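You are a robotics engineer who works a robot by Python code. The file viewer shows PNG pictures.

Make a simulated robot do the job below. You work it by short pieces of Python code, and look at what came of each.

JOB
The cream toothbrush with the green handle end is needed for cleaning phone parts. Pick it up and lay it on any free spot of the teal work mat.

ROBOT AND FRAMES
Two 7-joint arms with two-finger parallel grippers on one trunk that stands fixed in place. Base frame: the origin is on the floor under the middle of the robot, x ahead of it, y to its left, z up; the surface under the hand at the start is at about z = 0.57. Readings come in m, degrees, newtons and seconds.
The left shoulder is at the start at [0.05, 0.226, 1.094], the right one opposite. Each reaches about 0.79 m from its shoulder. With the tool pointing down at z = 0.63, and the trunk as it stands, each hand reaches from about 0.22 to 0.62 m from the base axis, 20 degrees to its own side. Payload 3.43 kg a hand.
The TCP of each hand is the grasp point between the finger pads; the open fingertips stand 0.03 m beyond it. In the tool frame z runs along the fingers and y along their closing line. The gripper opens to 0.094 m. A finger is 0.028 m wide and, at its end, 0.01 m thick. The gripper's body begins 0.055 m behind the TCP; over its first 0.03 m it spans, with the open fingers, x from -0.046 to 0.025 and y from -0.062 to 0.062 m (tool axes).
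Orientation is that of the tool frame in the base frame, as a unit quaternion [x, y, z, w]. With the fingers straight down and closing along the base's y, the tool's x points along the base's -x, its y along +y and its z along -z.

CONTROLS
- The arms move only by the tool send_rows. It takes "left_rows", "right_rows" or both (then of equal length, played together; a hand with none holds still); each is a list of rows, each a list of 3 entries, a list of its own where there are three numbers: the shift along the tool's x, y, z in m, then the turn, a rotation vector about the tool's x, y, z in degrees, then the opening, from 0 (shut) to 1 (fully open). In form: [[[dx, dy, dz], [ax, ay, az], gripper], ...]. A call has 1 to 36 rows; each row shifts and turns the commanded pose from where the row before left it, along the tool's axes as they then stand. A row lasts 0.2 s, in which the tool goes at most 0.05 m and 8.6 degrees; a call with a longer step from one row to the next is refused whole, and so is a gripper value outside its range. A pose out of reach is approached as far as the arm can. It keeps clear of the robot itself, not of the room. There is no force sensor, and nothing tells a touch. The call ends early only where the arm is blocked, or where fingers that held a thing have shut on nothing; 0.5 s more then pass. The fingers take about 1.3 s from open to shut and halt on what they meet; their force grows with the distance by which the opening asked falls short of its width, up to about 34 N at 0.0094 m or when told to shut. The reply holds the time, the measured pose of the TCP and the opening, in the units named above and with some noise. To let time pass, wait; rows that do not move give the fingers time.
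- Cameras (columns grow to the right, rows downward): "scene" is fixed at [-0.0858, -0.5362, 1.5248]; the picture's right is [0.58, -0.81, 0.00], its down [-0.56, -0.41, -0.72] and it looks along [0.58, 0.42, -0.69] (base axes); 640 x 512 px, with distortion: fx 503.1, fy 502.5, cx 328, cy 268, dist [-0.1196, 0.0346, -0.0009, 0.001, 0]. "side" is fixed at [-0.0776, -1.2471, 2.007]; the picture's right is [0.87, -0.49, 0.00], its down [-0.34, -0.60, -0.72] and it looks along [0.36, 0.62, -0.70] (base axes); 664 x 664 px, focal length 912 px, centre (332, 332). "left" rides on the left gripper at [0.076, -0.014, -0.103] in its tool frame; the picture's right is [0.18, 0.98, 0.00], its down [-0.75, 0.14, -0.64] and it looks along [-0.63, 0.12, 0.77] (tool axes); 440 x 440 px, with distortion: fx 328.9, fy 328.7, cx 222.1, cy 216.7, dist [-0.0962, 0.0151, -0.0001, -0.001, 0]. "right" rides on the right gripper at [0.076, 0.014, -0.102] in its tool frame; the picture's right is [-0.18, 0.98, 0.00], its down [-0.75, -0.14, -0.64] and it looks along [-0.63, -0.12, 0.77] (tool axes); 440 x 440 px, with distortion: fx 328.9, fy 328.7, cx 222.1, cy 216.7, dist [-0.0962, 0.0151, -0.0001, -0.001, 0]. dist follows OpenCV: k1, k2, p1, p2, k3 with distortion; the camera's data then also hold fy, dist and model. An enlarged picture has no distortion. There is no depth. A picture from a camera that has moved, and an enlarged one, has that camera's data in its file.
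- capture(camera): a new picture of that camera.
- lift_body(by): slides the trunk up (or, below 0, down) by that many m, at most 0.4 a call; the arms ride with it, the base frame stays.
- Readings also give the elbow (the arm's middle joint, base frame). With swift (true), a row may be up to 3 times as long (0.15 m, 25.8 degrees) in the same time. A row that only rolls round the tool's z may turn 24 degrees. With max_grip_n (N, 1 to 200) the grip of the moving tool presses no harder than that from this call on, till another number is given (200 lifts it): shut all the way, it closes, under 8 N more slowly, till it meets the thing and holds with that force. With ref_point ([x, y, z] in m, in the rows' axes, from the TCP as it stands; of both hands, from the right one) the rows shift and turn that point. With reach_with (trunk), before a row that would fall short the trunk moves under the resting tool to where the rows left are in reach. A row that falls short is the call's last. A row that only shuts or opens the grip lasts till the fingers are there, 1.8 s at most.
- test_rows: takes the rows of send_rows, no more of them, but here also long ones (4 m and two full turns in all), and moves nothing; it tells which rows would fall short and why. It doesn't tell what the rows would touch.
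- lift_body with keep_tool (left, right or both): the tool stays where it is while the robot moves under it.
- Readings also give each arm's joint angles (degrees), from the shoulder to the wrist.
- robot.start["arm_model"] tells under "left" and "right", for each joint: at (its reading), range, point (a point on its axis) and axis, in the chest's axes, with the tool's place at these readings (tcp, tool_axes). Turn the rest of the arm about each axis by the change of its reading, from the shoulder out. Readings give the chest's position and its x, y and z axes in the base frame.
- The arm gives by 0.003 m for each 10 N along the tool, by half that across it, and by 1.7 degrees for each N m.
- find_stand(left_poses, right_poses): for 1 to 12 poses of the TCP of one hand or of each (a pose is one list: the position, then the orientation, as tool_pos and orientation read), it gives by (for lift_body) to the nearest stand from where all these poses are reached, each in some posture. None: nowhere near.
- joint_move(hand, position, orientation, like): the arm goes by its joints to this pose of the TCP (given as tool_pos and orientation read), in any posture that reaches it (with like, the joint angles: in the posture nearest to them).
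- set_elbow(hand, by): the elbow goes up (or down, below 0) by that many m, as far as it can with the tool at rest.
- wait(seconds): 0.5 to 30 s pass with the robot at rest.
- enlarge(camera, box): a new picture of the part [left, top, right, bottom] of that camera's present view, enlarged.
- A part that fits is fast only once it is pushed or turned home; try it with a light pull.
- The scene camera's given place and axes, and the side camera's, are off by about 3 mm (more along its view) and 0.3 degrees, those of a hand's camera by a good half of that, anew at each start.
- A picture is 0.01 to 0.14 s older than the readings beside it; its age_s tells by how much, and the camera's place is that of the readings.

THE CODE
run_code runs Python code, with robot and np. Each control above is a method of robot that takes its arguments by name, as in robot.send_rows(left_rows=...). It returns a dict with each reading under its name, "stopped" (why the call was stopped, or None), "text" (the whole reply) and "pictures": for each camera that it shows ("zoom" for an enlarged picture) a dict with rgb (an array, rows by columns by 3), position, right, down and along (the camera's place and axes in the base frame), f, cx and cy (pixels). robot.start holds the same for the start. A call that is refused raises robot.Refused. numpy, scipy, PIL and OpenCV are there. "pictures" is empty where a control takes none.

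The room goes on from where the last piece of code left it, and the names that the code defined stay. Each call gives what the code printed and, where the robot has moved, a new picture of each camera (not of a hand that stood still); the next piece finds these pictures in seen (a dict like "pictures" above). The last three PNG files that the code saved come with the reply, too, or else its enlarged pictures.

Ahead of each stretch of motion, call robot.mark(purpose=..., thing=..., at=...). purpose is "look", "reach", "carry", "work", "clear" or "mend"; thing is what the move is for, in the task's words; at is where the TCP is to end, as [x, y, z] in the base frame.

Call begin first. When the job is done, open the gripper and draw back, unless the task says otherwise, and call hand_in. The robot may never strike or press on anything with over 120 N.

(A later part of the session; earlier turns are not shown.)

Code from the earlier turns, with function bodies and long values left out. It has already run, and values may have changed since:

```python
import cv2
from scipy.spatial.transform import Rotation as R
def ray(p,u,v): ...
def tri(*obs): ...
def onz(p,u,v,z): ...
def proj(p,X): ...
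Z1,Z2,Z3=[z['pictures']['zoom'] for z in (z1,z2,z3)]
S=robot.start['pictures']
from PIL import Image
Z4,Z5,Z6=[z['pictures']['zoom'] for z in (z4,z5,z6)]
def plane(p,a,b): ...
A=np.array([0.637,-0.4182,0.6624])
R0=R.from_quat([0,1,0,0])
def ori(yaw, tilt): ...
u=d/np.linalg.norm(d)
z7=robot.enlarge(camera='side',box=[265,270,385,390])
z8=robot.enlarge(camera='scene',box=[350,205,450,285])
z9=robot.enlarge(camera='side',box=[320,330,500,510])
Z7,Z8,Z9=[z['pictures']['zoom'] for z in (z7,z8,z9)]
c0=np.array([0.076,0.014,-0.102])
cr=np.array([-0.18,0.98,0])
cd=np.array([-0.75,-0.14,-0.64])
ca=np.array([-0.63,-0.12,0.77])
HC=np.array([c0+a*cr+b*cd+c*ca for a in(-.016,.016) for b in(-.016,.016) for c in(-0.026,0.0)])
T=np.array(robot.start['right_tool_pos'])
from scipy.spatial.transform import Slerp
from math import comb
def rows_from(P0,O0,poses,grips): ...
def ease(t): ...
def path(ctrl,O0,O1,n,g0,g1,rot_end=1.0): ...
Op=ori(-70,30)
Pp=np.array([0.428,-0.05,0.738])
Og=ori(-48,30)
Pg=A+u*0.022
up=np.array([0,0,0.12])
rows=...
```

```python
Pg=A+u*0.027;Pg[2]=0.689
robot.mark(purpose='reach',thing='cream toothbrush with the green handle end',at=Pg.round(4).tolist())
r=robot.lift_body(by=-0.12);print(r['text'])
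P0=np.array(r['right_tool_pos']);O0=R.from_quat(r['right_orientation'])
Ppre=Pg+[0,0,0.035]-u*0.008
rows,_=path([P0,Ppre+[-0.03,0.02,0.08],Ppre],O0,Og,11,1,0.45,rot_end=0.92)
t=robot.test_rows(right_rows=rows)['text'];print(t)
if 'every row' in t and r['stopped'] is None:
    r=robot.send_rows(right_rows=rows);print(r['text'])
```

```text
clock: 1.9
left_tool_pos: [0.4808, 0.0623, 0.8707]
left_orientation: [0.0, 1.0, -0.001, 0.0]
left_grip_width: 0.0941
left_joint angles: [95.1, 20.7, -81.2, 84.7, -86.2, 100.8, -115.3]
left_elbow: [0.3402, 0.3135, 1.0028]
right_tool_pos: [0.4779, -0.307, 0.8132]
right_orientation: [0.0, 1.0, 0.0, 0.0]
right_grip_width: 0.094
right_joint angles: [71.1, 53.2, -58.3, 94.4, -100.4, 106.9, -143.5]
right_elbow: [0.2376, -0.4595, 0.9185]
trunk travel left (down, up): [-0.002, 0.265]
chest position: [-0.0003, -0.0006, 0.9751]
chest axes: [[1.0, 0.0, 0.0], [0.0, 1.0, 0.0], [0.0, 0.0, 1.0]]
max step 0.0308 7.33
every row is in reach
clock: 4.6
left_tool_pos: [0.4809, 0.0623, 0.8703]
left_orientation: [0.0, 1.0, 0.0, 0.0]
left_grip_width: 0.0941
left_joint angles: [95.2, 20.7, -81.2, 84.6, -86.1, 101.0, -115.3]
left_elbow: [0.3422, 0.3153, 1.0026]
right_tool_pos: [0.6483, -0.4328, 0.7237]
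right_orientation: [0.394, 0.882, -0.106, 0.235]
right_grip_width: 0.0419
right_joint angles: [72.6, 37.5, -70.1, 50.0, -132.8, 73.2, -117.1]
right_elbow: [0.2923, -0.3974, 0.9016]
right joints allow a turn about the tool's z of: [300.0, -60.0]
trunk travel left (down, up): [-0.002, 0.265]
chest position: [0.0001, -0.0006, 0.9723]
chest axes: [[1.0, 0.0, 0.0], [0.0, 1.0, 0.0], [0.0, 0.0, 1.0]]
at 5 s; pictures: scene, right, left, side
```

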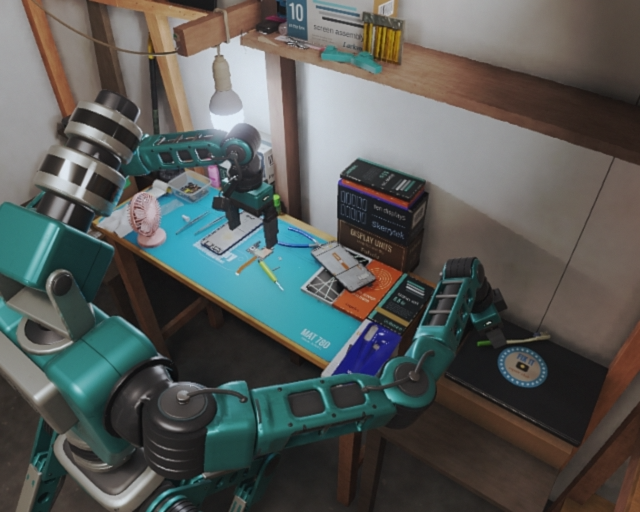

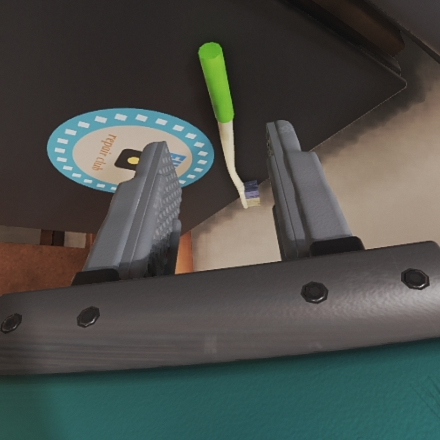

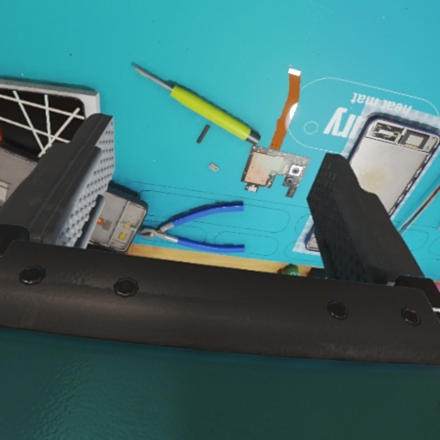

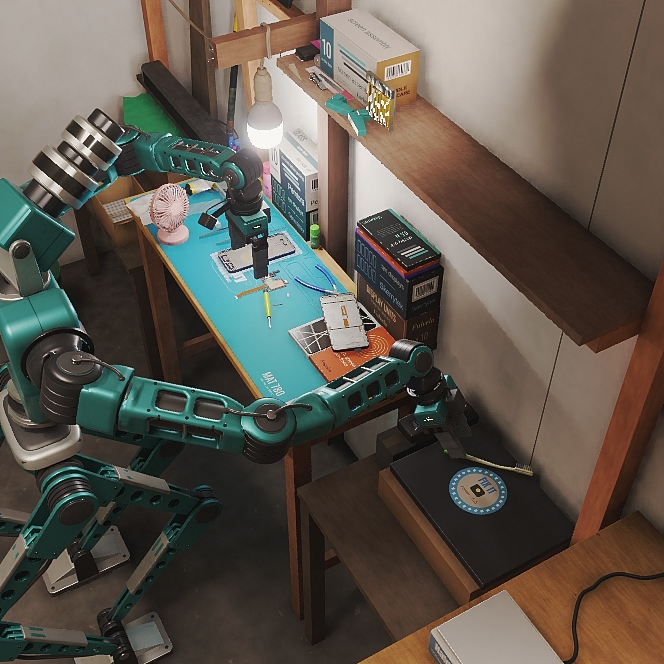

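```python
S1=dict(seen);r1=r
Y1=robot.enlarge(camera='right',box=[100,25,300,225])['pictures']['zoom']
Y2=robot.enlarge(camera='side',box=[400,395,520,515])['pictures']['zoom']
Y3=robot.enlarge(camera='scene',box=[455,295,575,391])['pictures']['zoom']
print({a:b for a,b in Y1.items() if a!='rgb'})
```

```text
{'position': array([ 0.5807, -0.3359,  0.7748]), 'right': array([0.8397, 0.5356, 0.0901]), 'down': array([ 0.117 , -0.3403,  0.933 ]), 'along': array([ 0.5304, -0.7729, -0.3484]), 'f': 691.4, 'cx': 268.8, 'cy': 422.3, 'age_s': 0.045}
at 5 s; pictures: 052_zoom.png, 053_zoom.png, 054_zoom.png
```

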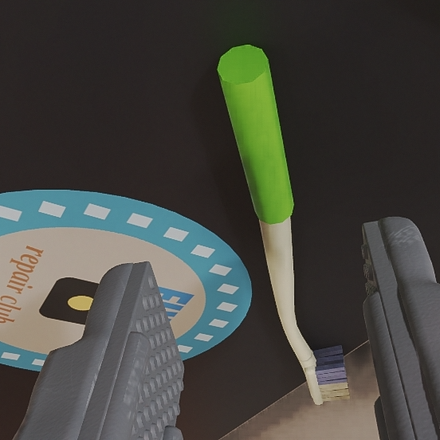

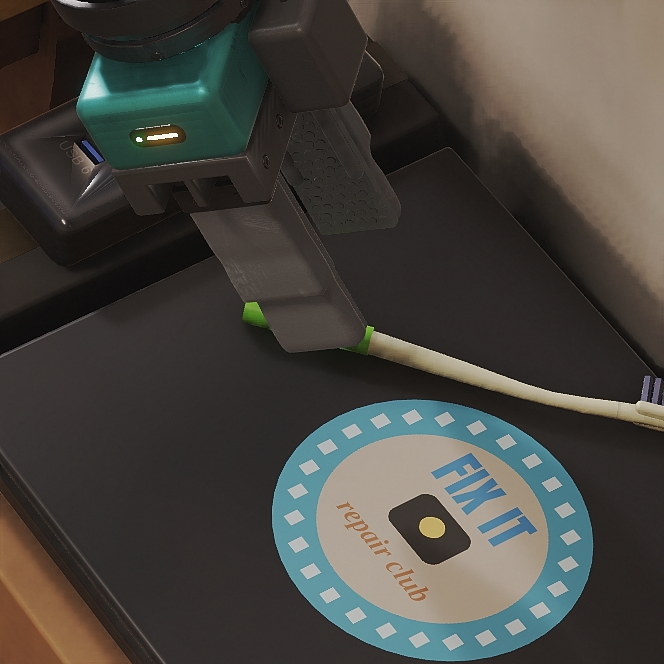

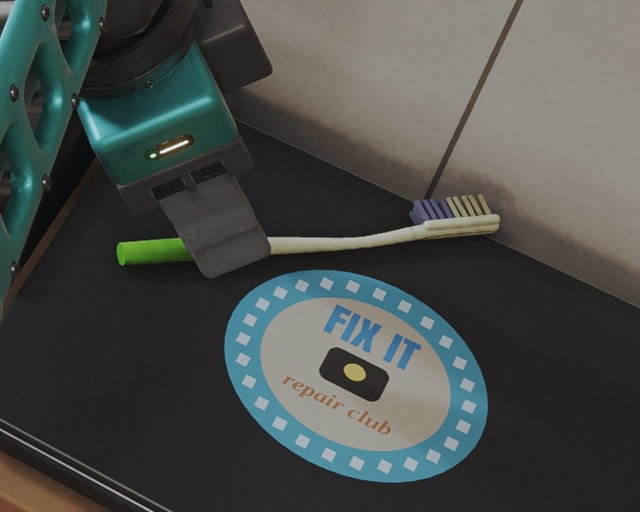

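```python
P1=np.array(r1['right_tool_pos']);O1=R.from_quat(r1['right_orientation']);w=r1['right_grip_width']/2
def tp(x,y,z): return P1+O1.apply([x,y,z])
for nm,Y in (('hand',Y1),('side',Y2),('scene',Y3)):
    print(nm)
    for lab,y in (('R outer',-w-.01),('R inner',-w),('L inner',w),('L outer',w+.01)):
        print('  ',lab,proj(Y,tp(.014,y,.03)).round(0),proj(Y,tp(-.014,y,.03)).round(0))
print('end',tri((Y1,242,65),(Z3,305,138)),tri((Y1,242,65),(Z1,117,194)),tri((Y1,242,65),(Y3,121,254)))
print('junction',tri((Y1,275,209),(Z3,247,210)),tri((Y1,275,209),(Z1,223,221)),tri((Y1,275,209),(Z2,239,197)))
print('dot',tri((Y1,81,303),(Y2,432,527)),tri((Y1,81,303),(Y3,354,372)))
print('corner',tri((S1['right'],408,85),(Y2,450,147)),tri((S1['right'],408,85),(Z2,185,65)),tri((S1['right'],408,85),(S['right'],200,236)))
```

```text
hand
   R outer [114. 270.] [153. 375.]
   R inner [160. 262.] [194. 369.]
   L inner [359. 227.] [372. 341.]
   L outer [409. 218.] [416. 334.]
side
   R outer [295. 338.] [372. 330.]
   R inner [302. 315.] [379. 307.]
   L inner [331. 222.] [406. 213.]
   L outer [337. 200.] [412. 191.]
scene
   R outer [218. 273.] [284. 247.]
   R inner [209. 254.] [275. 228.]
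   L inner [175. 175.] [238. 149.]
   L outer [167. 156.] [230. 131.]
end (array([ 0.6406, -0.4206,  0.6603]), [0.0002, 0.0002]) (array([ 0.638 , -0.4192,  0.6614]), [0.002, 0.002]) (array([ 0.6366, -0.4161,  0.6651]), [0.0015, 0.0015])
junction (array([ 0.6694, -0.4536,  0.6618]), [0.0004, 0.0004]) (array([ 0.6659, -0.4514,  0.6631]), [0.0024, 0.0024]) (array([ 0.6654, -0.4492,  0.6651]), [0.0015, 0.0015])
dot (array([ 0.6401, -0.5217,  0.6586]), [0.0018, 0.0018]) (array([ 0.6391, -0.5171,  0.6612]), [0.0014, 0.0014])
corner (array([ 0.7441, -0.3899,  0.6568]), [0.0032, 0.0032]) (array([ 0.7398, -0.3879,  0.6608]), [0.0022, 0.0022]) (array([ 0.7377, -0.3878,  0.6641]), [0.0019, 0.0019])
at 5 s; pictures: none, as the robot has not moved
```

```python
X1=robot.enlarge(camera='right',box=[40,80,220,260])['pictures']['zoom']
X2=robot.enlarge(camera='right',box=[180,30,310,160])['pictures']['zoom']
X3=robot.enlarge(camera='right',box=[350,40,440,130])['pictures']['zoom']
def big(Y,name,k=2,box=None):
    im=Image.fromarray(Y['rgb'])
    if box: im=im.crop(box)
    im=im.resize((im.width*k,im.height*k),Image.BICUBIC)
    a=np.array(im).astype(float)/255
    Image.fromarray((255*a**0.65).astype(np.uint8)).save(name)
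big(X1,'x1.png');big(X2,'x2.png');big(X3,'x3.png')
```

```text
at 5 s; pictures: x1.png, x2.png, x3.png
```

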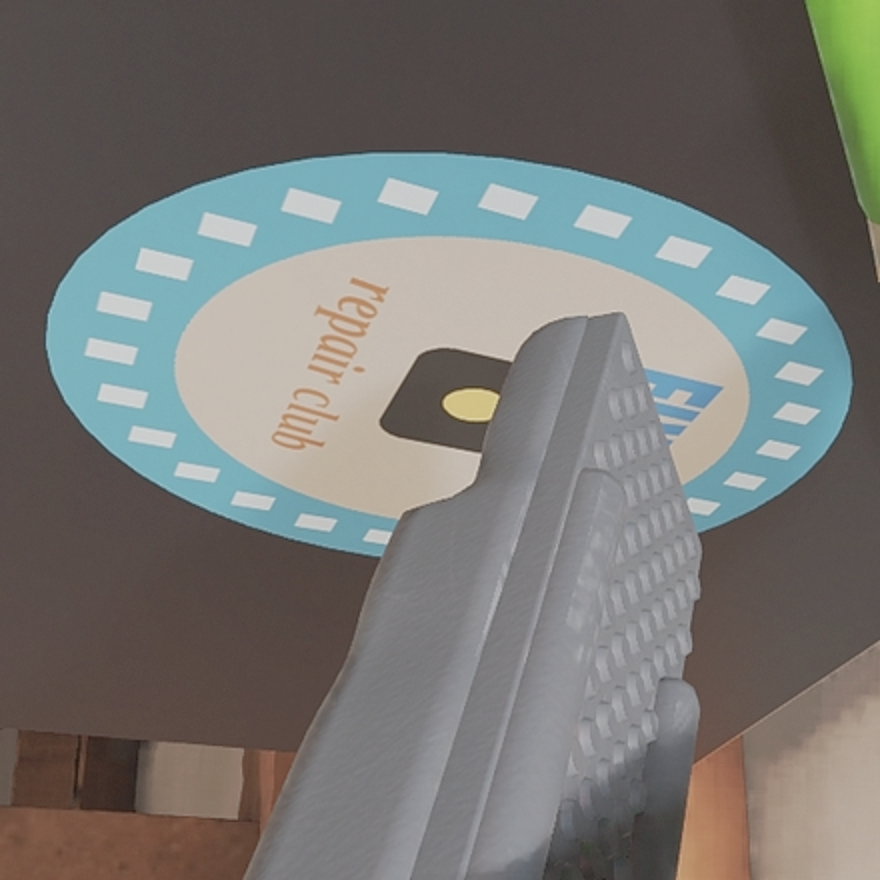

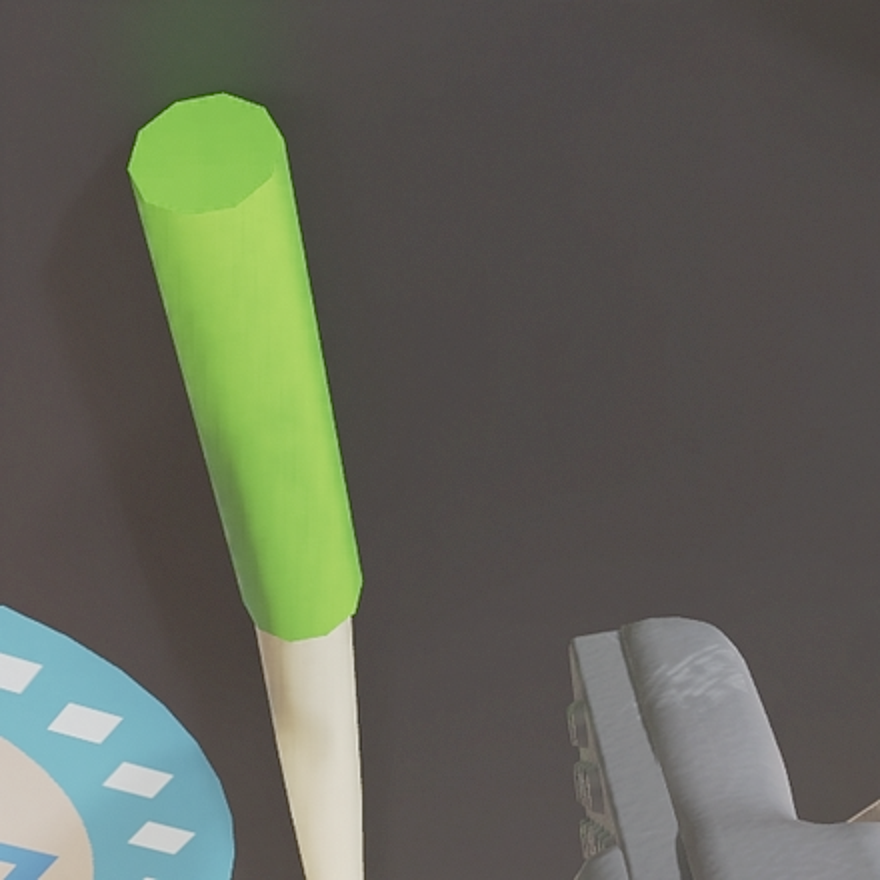

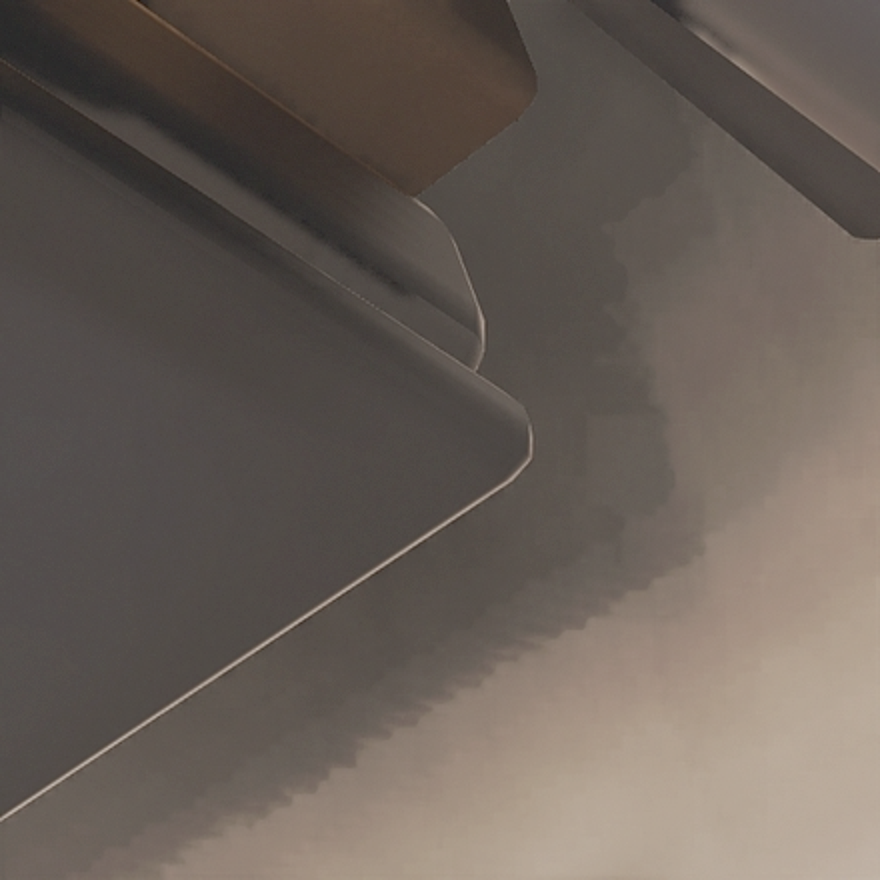

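```python
from scipy.optimize import least_squares
def squares(Y):
    a=Y['rgb'].astype(int)
    teal=((a[...,2]-a[...,0])>35)&(a[...,1]>90)
    n,lab,st,cen=cv2.connectedComponentsWithStats((~teal).astype(np.uint8),connectivity=4)
    out=[]
    for i in range(1,n):
        if 25<st[i,4]<600:
            X=onz(Y,*cen[i],0.657)
            if 0.04<np.linalg.norm(X[:2]-[0.641,-0.52])<0.056: out.append((cen[i],X))
    return out
sq={k:squares(Y) for k,Y in (('h',X1),('s',Y2),('c',Y3))}
print({k:len(v) for k,v in sq.items()})
dots={'h':onz(X1,236.5,202,0.657),'s':onz(Y2,432,527,0.657),'c':onz(Y3,354,372,0.657)};print(dots)
obs=[] # (cam, pic, uv, point)
pts={}
for i,(c,X) in enumerate(sq['s']):
    pts[f'q{i}']=X;obs.append(('s',Y2,c,f'q{i}',1))
    for k,Y in (('h',X1),('c',Y3)):
        for c2,X_ in sq[k]:
            if np.linalg.norm((X_-dots[k])-(X-dots['s']))<0.004: obs.append((k,Y,c2,f'q{i}',1))
pts['end']=np.array([0.639,-0.419,0.661]);pts['jun']=np.array([0.667,-0.452,0.662])
obs+=[('h',X2,(103.5,76.5),'end',1.5),('h0',Z3,(305,138),'end',1.5),('s',Z1,(117,194),'end',2),('c',Y3,(121,254),'end',1.5),
      ('h',X2,(151,295),'jun',3),('h0',Z3,(247,209),'jun',2),('s',Z1,(223,221),'jun',3),('c',Z2,(237,197),'jun',3)]
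# fingertips
pts['fRn']=tp(.014,-w-.008,.03);pts['fRf']=tp(-.014,-w-.008,.03);pts['fLn']=tp(.014,w+.001,.03);pts['fLf']=tp(-.014,w+.001,.03);pts['fRin']=tp(.014,-w-.001,.03)
obs+=[('s',Y2,(287,352),'fRn',5),('s',Y2,(367,345),'fRf',5),('s',Y2,(322,234),'fLn',4),('s',Y2,(402,227),'fLf',4),('c',Y3,(208,279),'fRn',3),('c',Y3,(273,253),'fRf',3),('h',X1,(312,156),'fRin',4),('h',X2,(286,319),'fLn',5)]
free=[k for k in pts if k[0]!='f']
def unpack(x):
    cams={'s':x[0:6],'c':x[6:12],'h':x[12:18],'e':x[18:24]};zl=x[24]
    P=dict(pts)
    for i,k in enumerate(free): P[k]=x[25+3*i:28+3*i]
    return cams,zl,P
def corr(Y,k,cams,O=None):
    if k in('h','h0'):
        O=O if O is not None else (O1 if k=='h' else R0)
        t=O.apply(cams['h'][:3]);rv=O.apply(cams['h'][3:])
        if k=='h0': t=t+cams['e'][:3];rv=rv+cams['e'][3:]
    else: t=cams[k][:3];rv=cams[k][3:]
    Q=R.from_rotvec(rv);Yc=dict(Y);Yc['position']=Y['position']+t
    for a in('right','down','along'):Yc[a]=Q.apply(Y[a])
    return Yc
def res(x):
    cams,zl,P=unpack(x);out=[];cache={}
    for k,Y,uv,n,sg in obs:
        if id(Y) not in cache: cache[id(Y)]=corr(Y,k,cams)
        out+=list((proj(cache[id(Y)],P[n])-uv)/sg)
    for k,(a,b) in {'s':(.003,.3),'c':(.003,.3),'h':(.0015,.17),'e':(.0007,.1)}.items():
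        out+=list(cams[k][:3]/a)+list(cams[k][3:]/np.radians(b))
    out+=[(P[k][2]-zl)/0.0002 for k in free if k[0]=='q']
    return np.array(out)
x0=np.concatenate([np.zeros(24),[0.657]]+[pts[k] for k in free])
sol=least_squares(res,x0,x_scale=0.001)
cams,zl,PP=unpack(sol.x);cov=np.linalg.inv(sol.jac.T@sol.jac)
print(sol.cost,len(sol.fun),'zl',zl,np.sqrt(cov[24,24]),PP['end'],PP['jun']);print({k:v.round(4) for k,v in cams.items()})
cs=lambda Y:corr(Y,'s',cams);cc=lambda Y:corr(Y,'c',cams)
print('head tip',tri((cs(Z1),536,303),(cc(Z2),464,178),(corr(Y1,'h',cams),317,401)))
print('corner',tri((cs(Z1),291,55),(cc(Z2),185,65)))
print('mat',tri((cs(Z4),254,320),(cc(Z5),244,267)),tri((cs(Z4),146,214),(cc(Z5),111,214)),tri((cs(Z4),185,169),(cc(Z5),121,171)))
print('mat L',tri((cs(Z4),185,169),(cc(Z5),121,171),(Z6,384,153),(S1['left'],311,128)))
```

```text
{'h': 20, 's': 26, 'c': 26}
{'h': array([ 0.643 , -0.5253,  0.657 ]), 's': array([ 0.639 , -0.5212,  0.657 ]), 'c': array([ 0.6408, -0.5168,  0.657 ])}
5.046365360713982 226 zl 0.6614915518802318 0.0005494270438115711 [ 0.6394202  -0.41727244  0.66572303] [ 0.66745639 -0.44966003  0.66624491]
{'s': array([ 0.0008,  0.0013, -0.0001,  0.0015, -0.0026, -0.0002]), 'c': array([-0.0005, -0.0006,  0.0023, -0.0006, -0.0026, -0.0009]), 'h': array([-0.0013,  0.0003,  0.0014, -0.0009, -0.0018, -0.0013]), 'e': array([ 0.0003,  0.0001,  0.0001,  0.0001, -0.0008,  0.0004])}
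head tip (array([ 0.7477, -0.5426,  0.669 ]), [0.0003, 0.0007, 0.001])
corner (array([ 0.745 , -0.3898,  0.6596]), [0.0006, 0.0006])
mat (array([ 0.4868, -0.0031,  0.703 ]), [0.0007, 0.0007]) (array([0.4671, 0.1192, 0.7081]), [0.0003, 0.0003]) (array([0.5106, 0.1489, 0.707 ]), [0.0006, 0.0006])
mat L (array([0.509 , 0.1462, 0.7098]), [0.0007, 0.0008, 0.0003, 0.0003])
at 5 s; pictures: none, as the robot has not moved
```

```python
e,j=PP['end'],PP['jun'];u=(j-e);u[2]=0;u/=np.linalg.norm(u)
hd=np.degrees(np.arctan2(u[1],u[0]));Og=ori(hd,30)
Pg=e+u*0.029;Pg[2]=0.6945
print(hd,Pg)
robot.mark(purpose='reach',thing='cream toothbrush with the green handle end',at=Pg.round(4).tolist())
rows,_=path([P1,Pg+[0,0,0.012],Pg],O1,Og,4,0.45,0.3,rot_end=0.8)
t=robot.test_rows(right_rows=rows)['text'];print(t)
if 'every row' in t:
    r=robot.send_rows(right_rows=rows);print(r['text'])
    V1=robot.enlarge(camera='right',box=[130,50,310,230])['pictures']['zoom']
    V2=robot.enlarge(camera='side',box=[400,395,520,515])['pictures']['zoom']
    V3=robot.enlarge(camera='scene',box=[455,295,575,391])['pictures']['zoom']
```

```text
-49.119033964640735 [ 0.6584004  -0.43919849  0.6945    ]
max step 0.0108 0.37
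every row is in reach
clock: 5.6
left_tool_pos: [0.4809, 0.0622, 0.8702]
left_orientation: [0.0, 1.0, 0.0, 0.0]
left_grip_width: 0.0941
left_joint angles: [95.2, 20.7, -81.2, 84.6, -86.1, 101.0, -115.3]
left_elbow: [0.3422, 0.3153, 1.0026]
right_tool_pos: [0.6596, -0.4379, 0.6952]
right_orientation: [0.398, 0.881, -0.108, 0.234]
right_grip_width: 0.0275
right_joint angles: [71.8, 32.5, -70.6, 39.2, -132.7, 67.5, -119.9]
right_elbow: [0.3052, -0.3756, 0.8953]
right joints allow a turn about the tool's z of: [300.0, -50.0]
trunk travel left (down, up): [-0.002, 0.265]
chest position: [0.0001, -0.0007, 0.9723]
chest axes: [[1.0, 0.0, 0.0], [0.0, 1.0, 0.0001], [0.0, -0.0001, 1.0]]
at 6 s; pictures: scene, right, side, 060_zoom.png, 061_zoom.png, 062_zoom.png
```

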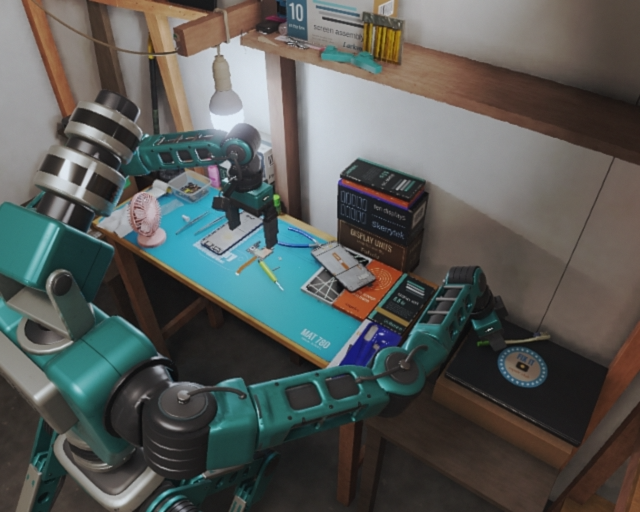

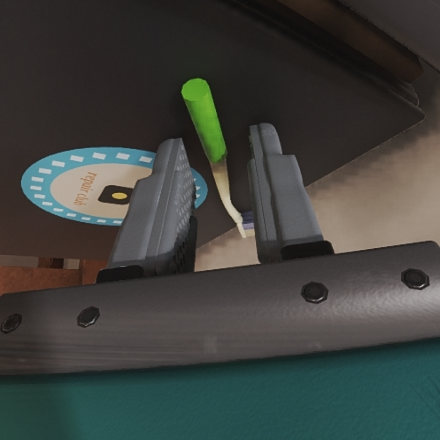

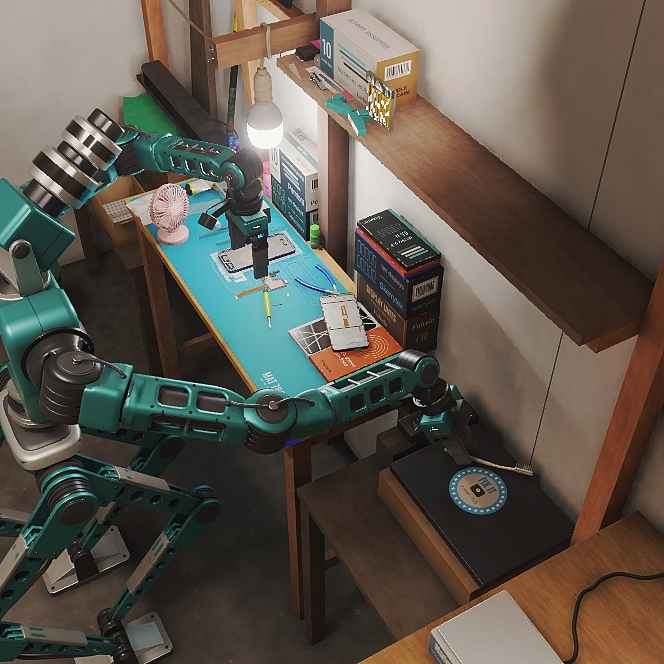

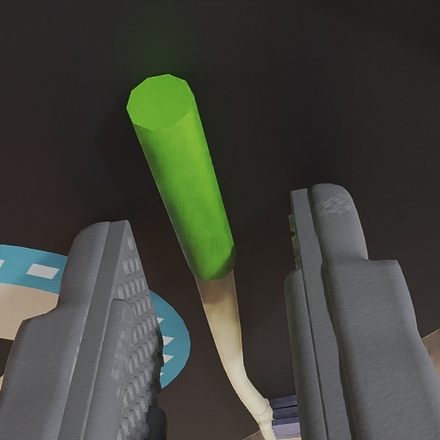

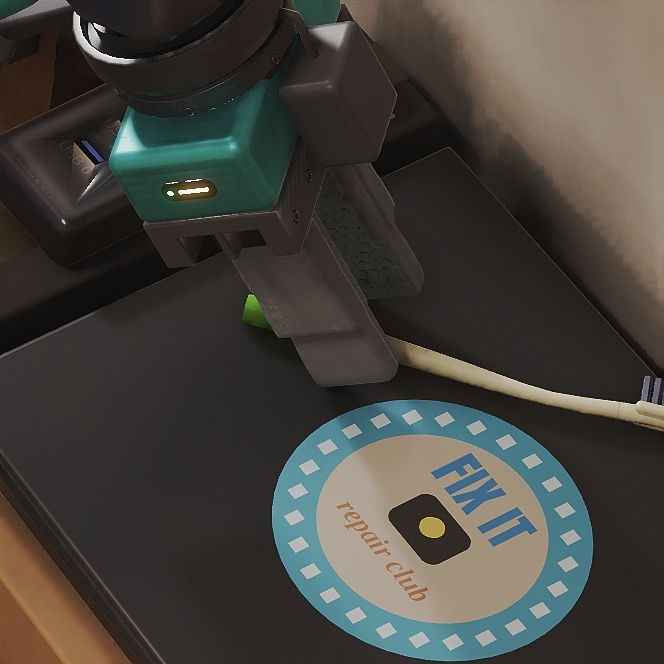

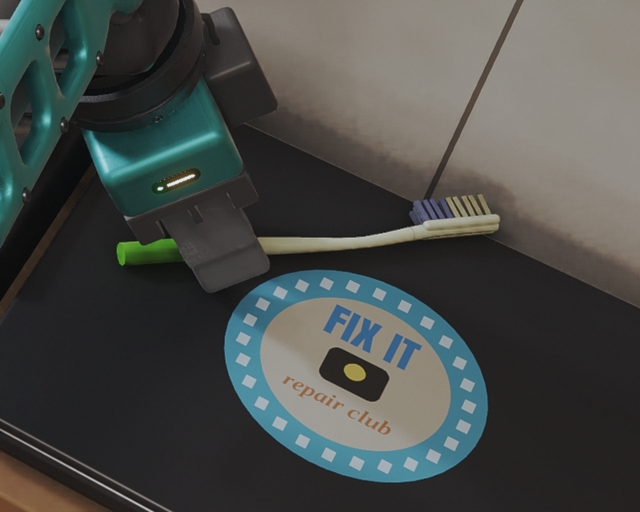

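```python
r2=r;P2=np.array(r['right_tool_pos']);O2=R.from_quat(r['right_orientation'])
V1c=corr(V1,'h',cams,O2)
print('pred end',proj(V1c,e),'seen (161,102)','pred jun',proj(V1c,j))
print(tri((V1c,161,102),(corr(X2,'h',cams),103.5,76.5),(corr(Z3,'h0',cams),305,138)))
print('R outer near tip',tri((cs(V2),316,387),(cc(V3),207,294)))
for y in (-.0148,.0148):
    q=P2+O2.apply([.014,y,.03]);print(q,proj(V1c,q))
print('handle in tool',O2.inv().apply(e-P2),O2.inv().apply(j-P2))
```

```text
pred end [155.46435517 100.89498883] seen (161,102) pred jun [207.73767927 258.75575909]
(array([ 0.64  , -0.4176,  0.6651]), [0.0005, 0.0003, 0.0004])
R outer near tip (array([ 0.6415, -0.455 ,  0.6647]), [0.0003, 0.0003])
[ 0.65022719 -0.44985534  0.66227189] [124.83313091 220.11072433]
[ 0.67245916 -0.43031346  0.66215266] [285.51996252 191.88795564]
handle in tool [ 0.03966823 -0.00141962  0.01122624] [ 0.00225798 -0.00174655  0.03209781]
at 6 s; pictures: none, as the robot has not moved
```

```python
dl=O2.inv().apply([0,0,-0.001])+[0,-0.001,0]
r=robot.send_rows(right_rows=[[dl.tolist(),[0,0,0],0.2],[[0,0,0],[0,0,0],0.0]],max_grip_n=18);print(r['text'])
W1=robot.enlarge(camera='right',box=[130,50,310,230])['pictures']['zoom']
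W2=robot.enlarge(camera='side',box=[420,395,540,515])['pictures']['zoom']
W3=robot.enlarge(camera='scene',box=[455,295,575,391])['pictures']['zoom']
```

```text
clock: 7.1
left_tool_pos: [0.4809, 0.0623, 0.8702]
left_orientation: [0.0, 1.0, 0.0, 0.0]
left_grip_width: 0.0941
left_joint angles: [95.2, 20.7, -81.2, 84.6, -86.1, 101.0, -115.3]
left_elbow: [0.3422, 0.3153, 1.0026]
right_tool_pos: [0.6587, -0.4388, 0.6935]
right_orientation: [0.401, 0.879, -0.106, 0.236]
right_grip_width: 0.0073
right_joint angles: [71.5, 33.0, -70.5, 40.1, -132.8, 67.5, -119.1]
right_elbow: [0.3041, -0.3768, 0.8945]
right joints allow a turn about the tool's z of: [300.0, -50.0]
trunk travel left (down, up): [-0.002, 0.265]
chest position: [0.0001, -0.0006, 0.9723]
chest axes: [[1.0, 0.0, 0.0], [0.0, 1.0, 0.0], [0.0, 0.0, 1.0]]
at 7 s; pictures: scene, right, side, 065_zoom.png, 066_zoom.png, 067_zoom.png
```

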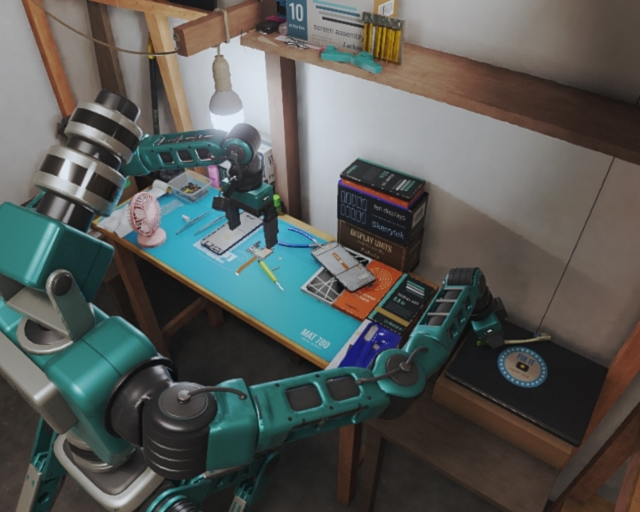

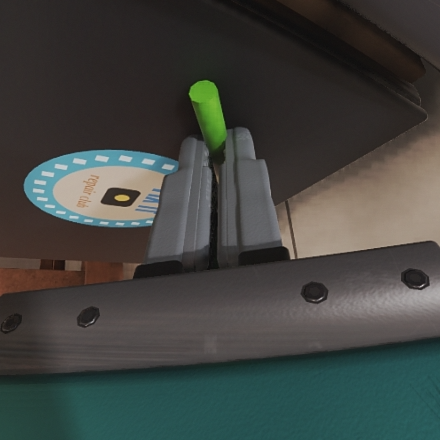

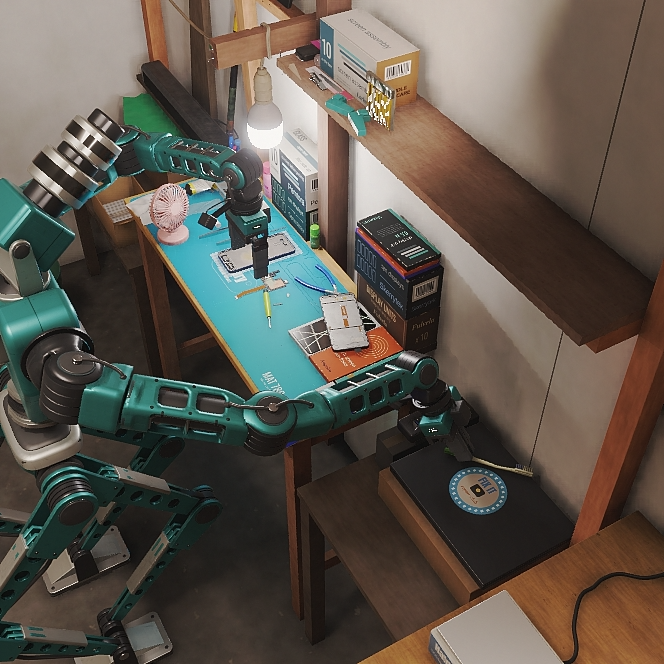

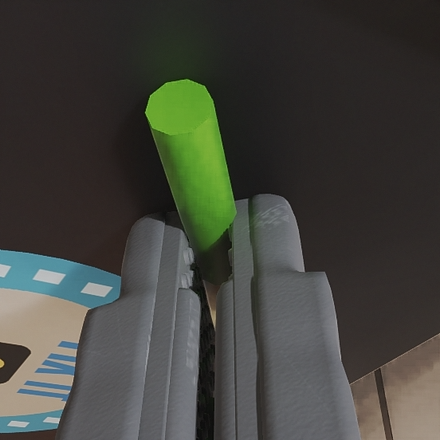

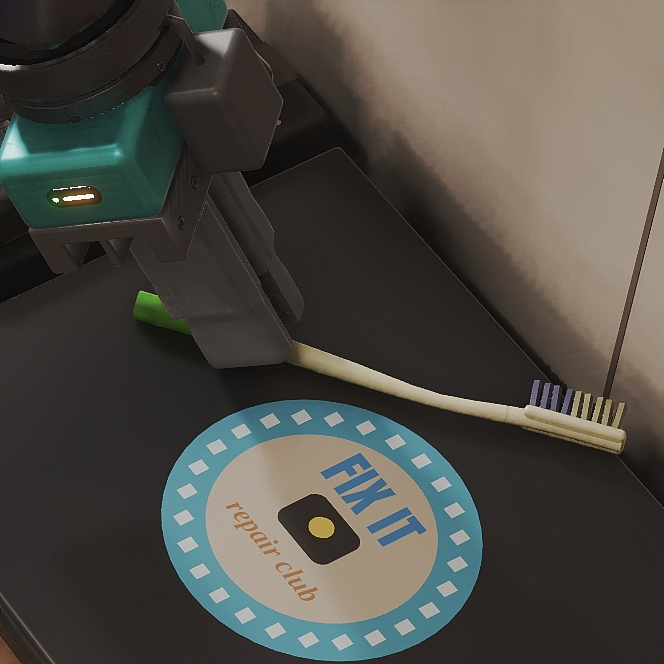

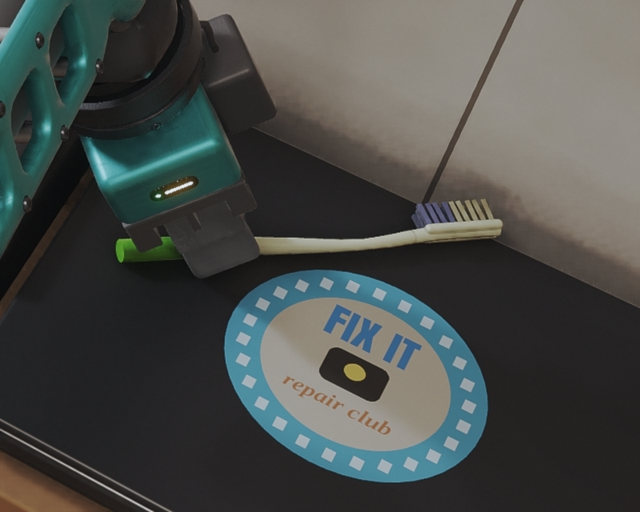

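```python
r3=r;P3=np.array(r['right_tool_pos']);O3=R.from_quat(r['right_orientation'])
robot.mark(purpose='carry',thing='cream toothbrush with the green handle end',at=[0.43,-0.05,0.742])
r=robot.lift_body(by=0.15);print(r['text'])
U1=robot.enlarge(camera='right',box=[130,50,310,230])['pictures']['zoom']
U2=robot.enlarge(camera='side',box=[435,355,555,475])['pictures']['zoom']
U3=robot.enlarge(camera='scene',box=[475,250,595,346])['pictures']['zoom']
```

```text
clock: 9.7
left_tool_pos: [0.4815, 0.0621, 1.0193]
left_orientation: [0.0, 1.0, 0.0, 0.0]
left_grip_width: 0.0941
left_joint angles: [95.2, 20.8, -81.7, 84.8, -86.0, 100.5, -115.3]
left_elbow: [0.3398, 0.3176, 1.1551]
right_tool_pos: [0.6582, -0.4395, 0.8428]
right_orientation: [0.401, 0.879, -0.106, 0.235]
right_grip_width: 0.0073
right_joint angles: [70.7, 32.8, -68.7, 39.9, -134.1, 67.6, -119.5]
right_elbow: [0.3011, -0.3783, 1.0414]
trunk travel left (down, up): [-0.152, 0.115]
chest position: [-0.0001, -0.0004, 1.1242]
chest axes: [[1.0, 0.0, -0.0001], [0.0, 1.0, 0.0], [0.0001, 0.0, 1.0]]
at 10 s; pictures: scene, right, left, side, 070_zoom.png, 071_zoom.png, 072_zoom.png
```

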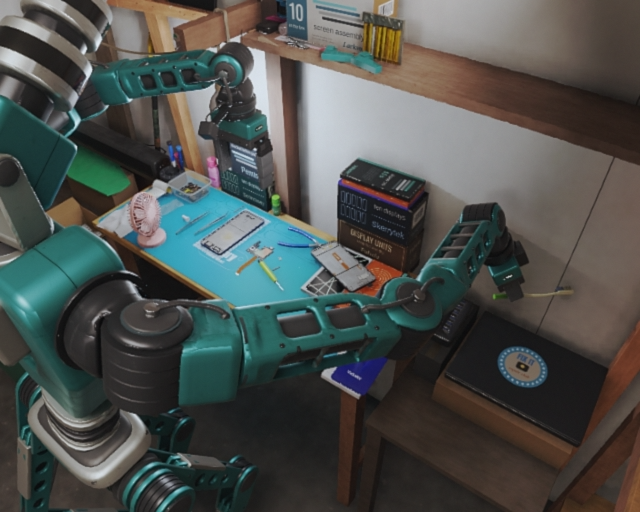

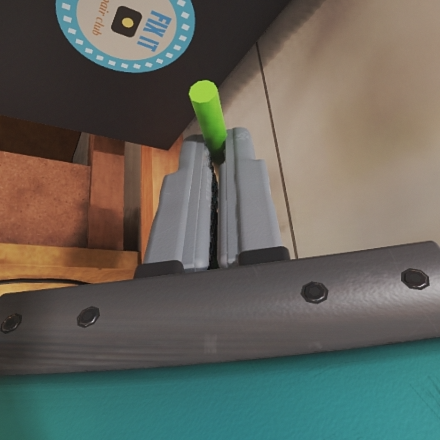

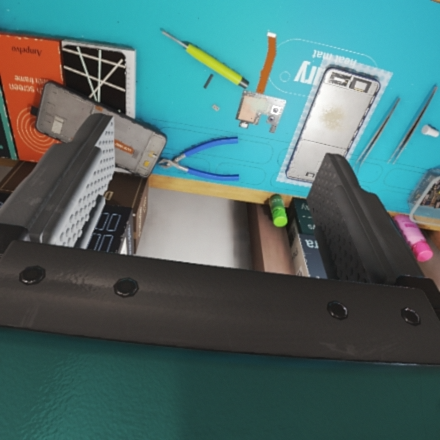

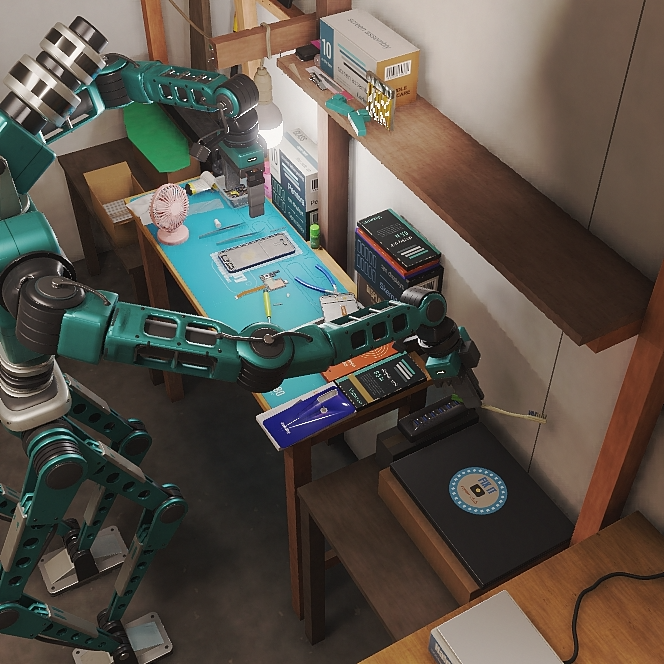

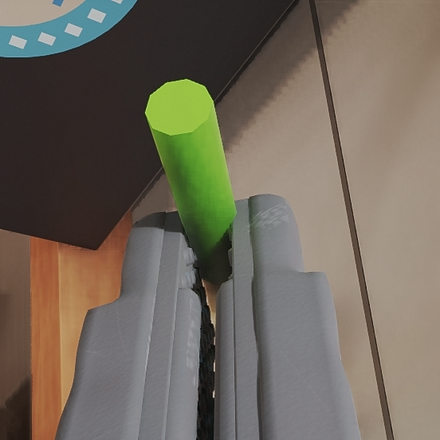

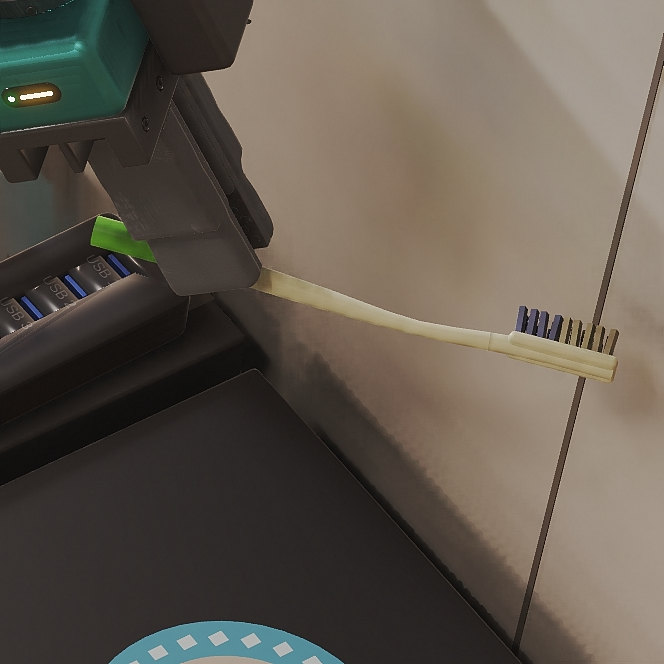

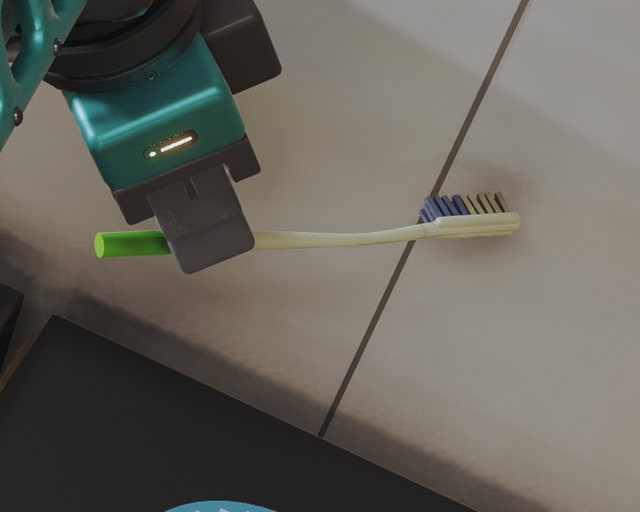

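```python
r4=r;P4=np.array(r['right_tool_pos']);O4=R.from_quat(r['right_orientation'])
be=tri((cs(U2),94,231),(cc(U3),99,245));bh=tri((cs(U2),615,369),(cc(U3),519,222));bb=tri((cs(U2),616,331),(cc(U3),499,193))
print(be,bh,bb)
BT=[O4.inv().apply(x[0]-P4) for x in (be,bh,bb)]
zm=0.709;Z5c=cc(Z5)
for n,(a,b) in dict(edge1=(0,246),edge2=(303,427),white=(296,265),org=(470,354),blue1=(412,431),blue2=(481,345),tip=(244,267)).items():
    print(n,onz(Z5c,a,b,zm))
Op=ori(-75,30);Pp=np.array([0.432,-0.04,zm+0.0325])
im=Z5['rgb'].copy()
Q=[Pp+Op.apply(b) for b in BT];print(np.round(Q,4))
pp=[tuple(int(v) for v in proj(Z5c,q)) for q in Q]
cv2.line(im,pp[0],pp[1],(255,255,0),8);cv2.line(im,pp[1],pp[2],(255,0,0),4)
for h in HC:
    q=Pp+Op.apply(h);q[2]=zm;cv2.circle(im,tuple(int(v) for v in proj(Z5c,q)),3,(0,0,0),-1)
Image.fromarray(im).save('plan.png')
Ph=Pp+[0,0,0.025]
rows,poses=path([P4,[0.55,-0.33,0.845],Ph+[0,-0.03,0.05],Ph],O4,Op,15,0,0,rot_end=0.9)
for p,o in poses: print(p.round(3),'wrist',(p+o.apply([0,0,-.19])).round(3),'head',(p+o.apply(BT[2])).round(3))
print(robot.test_rows(right_rows=rows)['text'])
```

```text
(array([ 0.64  , -0.4163,  0.8151]), [0.0, 0.0]) (array([ 0.7456, -0.5443,  0.8168]), [0.0003, 0.0003]) (array([ 0.7544, -0.5334,  0.8189]), [0.0002, 0.0002])
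edge1 [0.3884 0.1644 0.709 ]
edge2 [ 0.3881 -0.1378  0.709 ]
white [ 0.5087 -0.0378  0.709 ]
org [ 0.5124 -0.1968  0.709 ]
blue1 [ 0.43   -0.2018  0.709 ]
blue2 [ 0.5244 -0.1987  0.709 ]
tip [ 0.4834 -0.0063  0.709 ]
[[ 0.4258 -0.0112  0.7137]
 [ 0.4646 -0.1726  0.7158]
 [ 0.4773 -0.1666  0.7179]]
max step 0.0508 2.55
[ 0.648 -0.429  0.843] wrist [ 0.587 -0.356  1.008] head [ 0.743 -0.524  0.819]
[ 0.633 -0.411  0.843] wrist [ 0.573 -0.338  1.007] head [ 0.725 -0.509  0.819]
[ 0.613 -0.387  0.842] wrist [ 0.556 -0.311  1.007] head [ 0.703 -0.487  0.818]
[ 0.591 -0.355  0.84 ] wrist [ 0.536 -0.278  1.005] head [ 0.677 -0.459  0.816]
[ 0.566 -0.318  0.837] wrist [ 0.515 -0.238  1.002] head [ 0.648 -0.425  0.814]
[ 0.541 -0.276  0.833] wrist [ 0.493 -0.194  0.998] head [ 0.618 -0.386  0.809]
[ 0.516 -0.232  0.828] wrist [ 0.472 -0.148  0.992] head [ 0.588 -0.345  0.804]
[ 0.493 -0.188  0.821] wrist [ 0.453 -0.103  0.985] head [ 0.561 -0.305  0.797]
[ 0.474 -0.148  0.813] wrist [ 0.437 -0.06   0.977] head [ 0.536 -0.267  0.789]
[ 0.458 -0.113  0.804] wrist [ 0.425 -0.024  0.968] head [ 0.515 -0.235  0.78 ]
[ 0.446 -0.085  0.795] wrist [0.417 0.005 0.959] head [ 0.498 -0.209  0.771]
[ 0.438 -0.064  0.786] wrist [0.412 0.027 0.95 ] head [ 0.486 -0.19   0.762]
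[ 0.434 -0.051  0.778] wrist [0.41  0.041 0.942] head [ 0.479 -0.178  0.754]
[ 0.432 -0.044  0.771] wrist [0.408 0.048 0.936] head [ 0.478 -0.17   0.748]
[ 0.432 -0.04   0.766] wrist [0.407 0.052 0.931] head [ 0.477 -0.167  0.743]
every row is in reach
at 10 s; pictures: scene, side, plan.png
```

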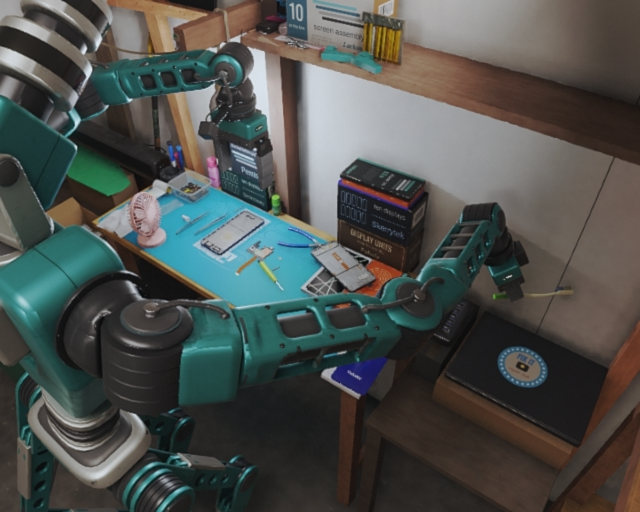

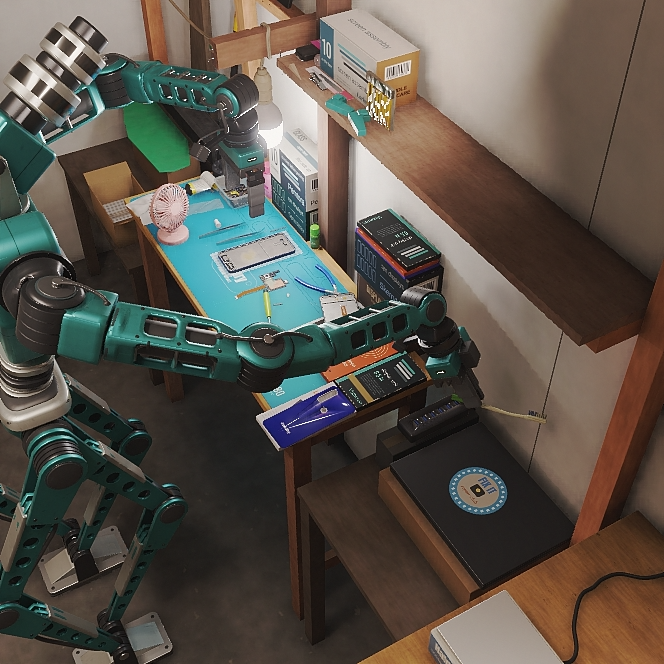

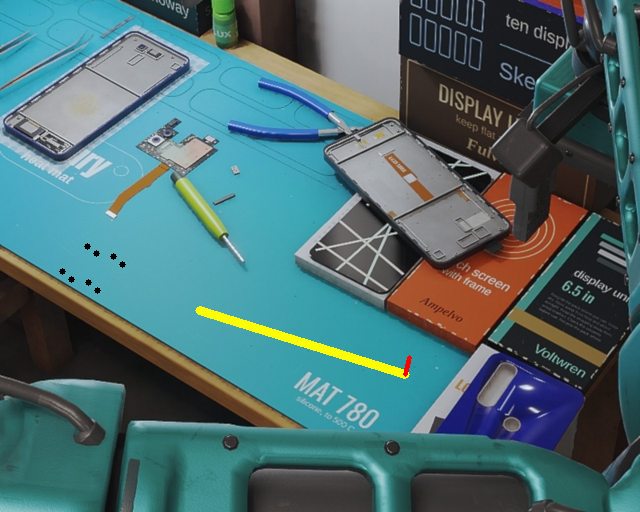

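```python
print('blue phone',tri((cs(Z4),423,570),(cc(Z5),511,424),(corr(S['right'],'h0',cams),272,38.5)))
Op=ori(-70,30);Pp=np.array([0.428,-0.043,zm+0.0325]);Ph=Pp+[0,0,0.018]
rows,poses=path([P4,[0.53,-0.34,0.82],[0.415,-0.17,0.78],Ph+[0,-0.005,0.03],Ph],O4,Op,20,0,0,rot_end=0.6)
LF=[np.array([0.467,y,0.989]) for y in (0.005,0.015,0.11)]
for p,o in poses:
    W=p+o.apply([0,0,-.19]);print(p.round(3),'wrist d',min(np.linalg.norm(W-l) for l in LF).round(3),'head',(p+o.apply(BT[1])).round(3))
print(robot.test_rows(right_rows=rows)['text'])
```

```text
blue phone (array([ 0.4697, -0.2582,  0.718 ]), [0.0004, 0.0003, 0.0003])
max step 0.0402 2.31
[ 0.647 -0.43   0.841] wrist d 0.383 head [ 0.733 -0.536  0.815]
[ 0.631 -0.417  0.838] wrist d 0.364 head [ 0.715 -0.525  0.812]
[ 0.612 -0.4    0.834] wrist d 0.341 head [ 0.693 -0.509  0.808]
[ 0.59  -0.378  0.829] wrist d 0.314 head [ 0.669 -0.49   0.803]
[ 0.567 -0.352  0.823] wrist d 0.283 head [ 0.642 -0.466  0.798]
[ 0.543 -0.323  0.818] wrist d 0.25 head [ 0.614 -0.44   0.792]
[ 0.52  -0.291  0.812] wrist d 0.215 head [ 0.586 -0.411  0.786]
[ 0.498 -0.258  0.806] wrist d 0.181 head [ 0.56 -0.38  0.78]
[ 0.479 -0.224  0.8  ] wrist d 0.149 head [ 0.536 -0.348  0.774]
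[ 0.463 -0.191  0.795] wrist d 0.12 head [ 0.515 -0.317  0.769]
[ 0.45  -0.16   0.791] wrist d 0.098 head [ 0.497 -0.288  0.765]
[ 0.441 -0.131  0.786] wrist d 0.084 head [ 0.485 -0.26   0.761]
[ 0.435 -0.106  0.783] wrist d 0.08 head [ 0.479 -0.236  0.757]
[ 0.431 -0.086  0.779] wrist d 0.082 head [ 0.475 -0.215  0.754]
[ 0.429 -0.07   0.776] wrist d 0.086 head [ 0.473 -0.199  0.75 ]
[ 0.428 -0.058  0.772] wrist d 0.09 head [ 0.472 -0.188  0.747]
[ 0.428 -0.051  0.769] wrist d 0.094 head [ 0.472 -0.18   0.743]
[ 0.428 -0.046  0.765] wrist d 0.097 head [ 0.472 -0.175  0.74 ]
[ 0.428 -0.044  0.762] wrist d 0.1 head [ 0.472 -0.173  0.736]
[ 0.428 -0.043  0.76 ] wrist d 0.102 head [ 0.472 -0.172  0.734]
every row is in reach
at 10 s; pictures: scene, side
```

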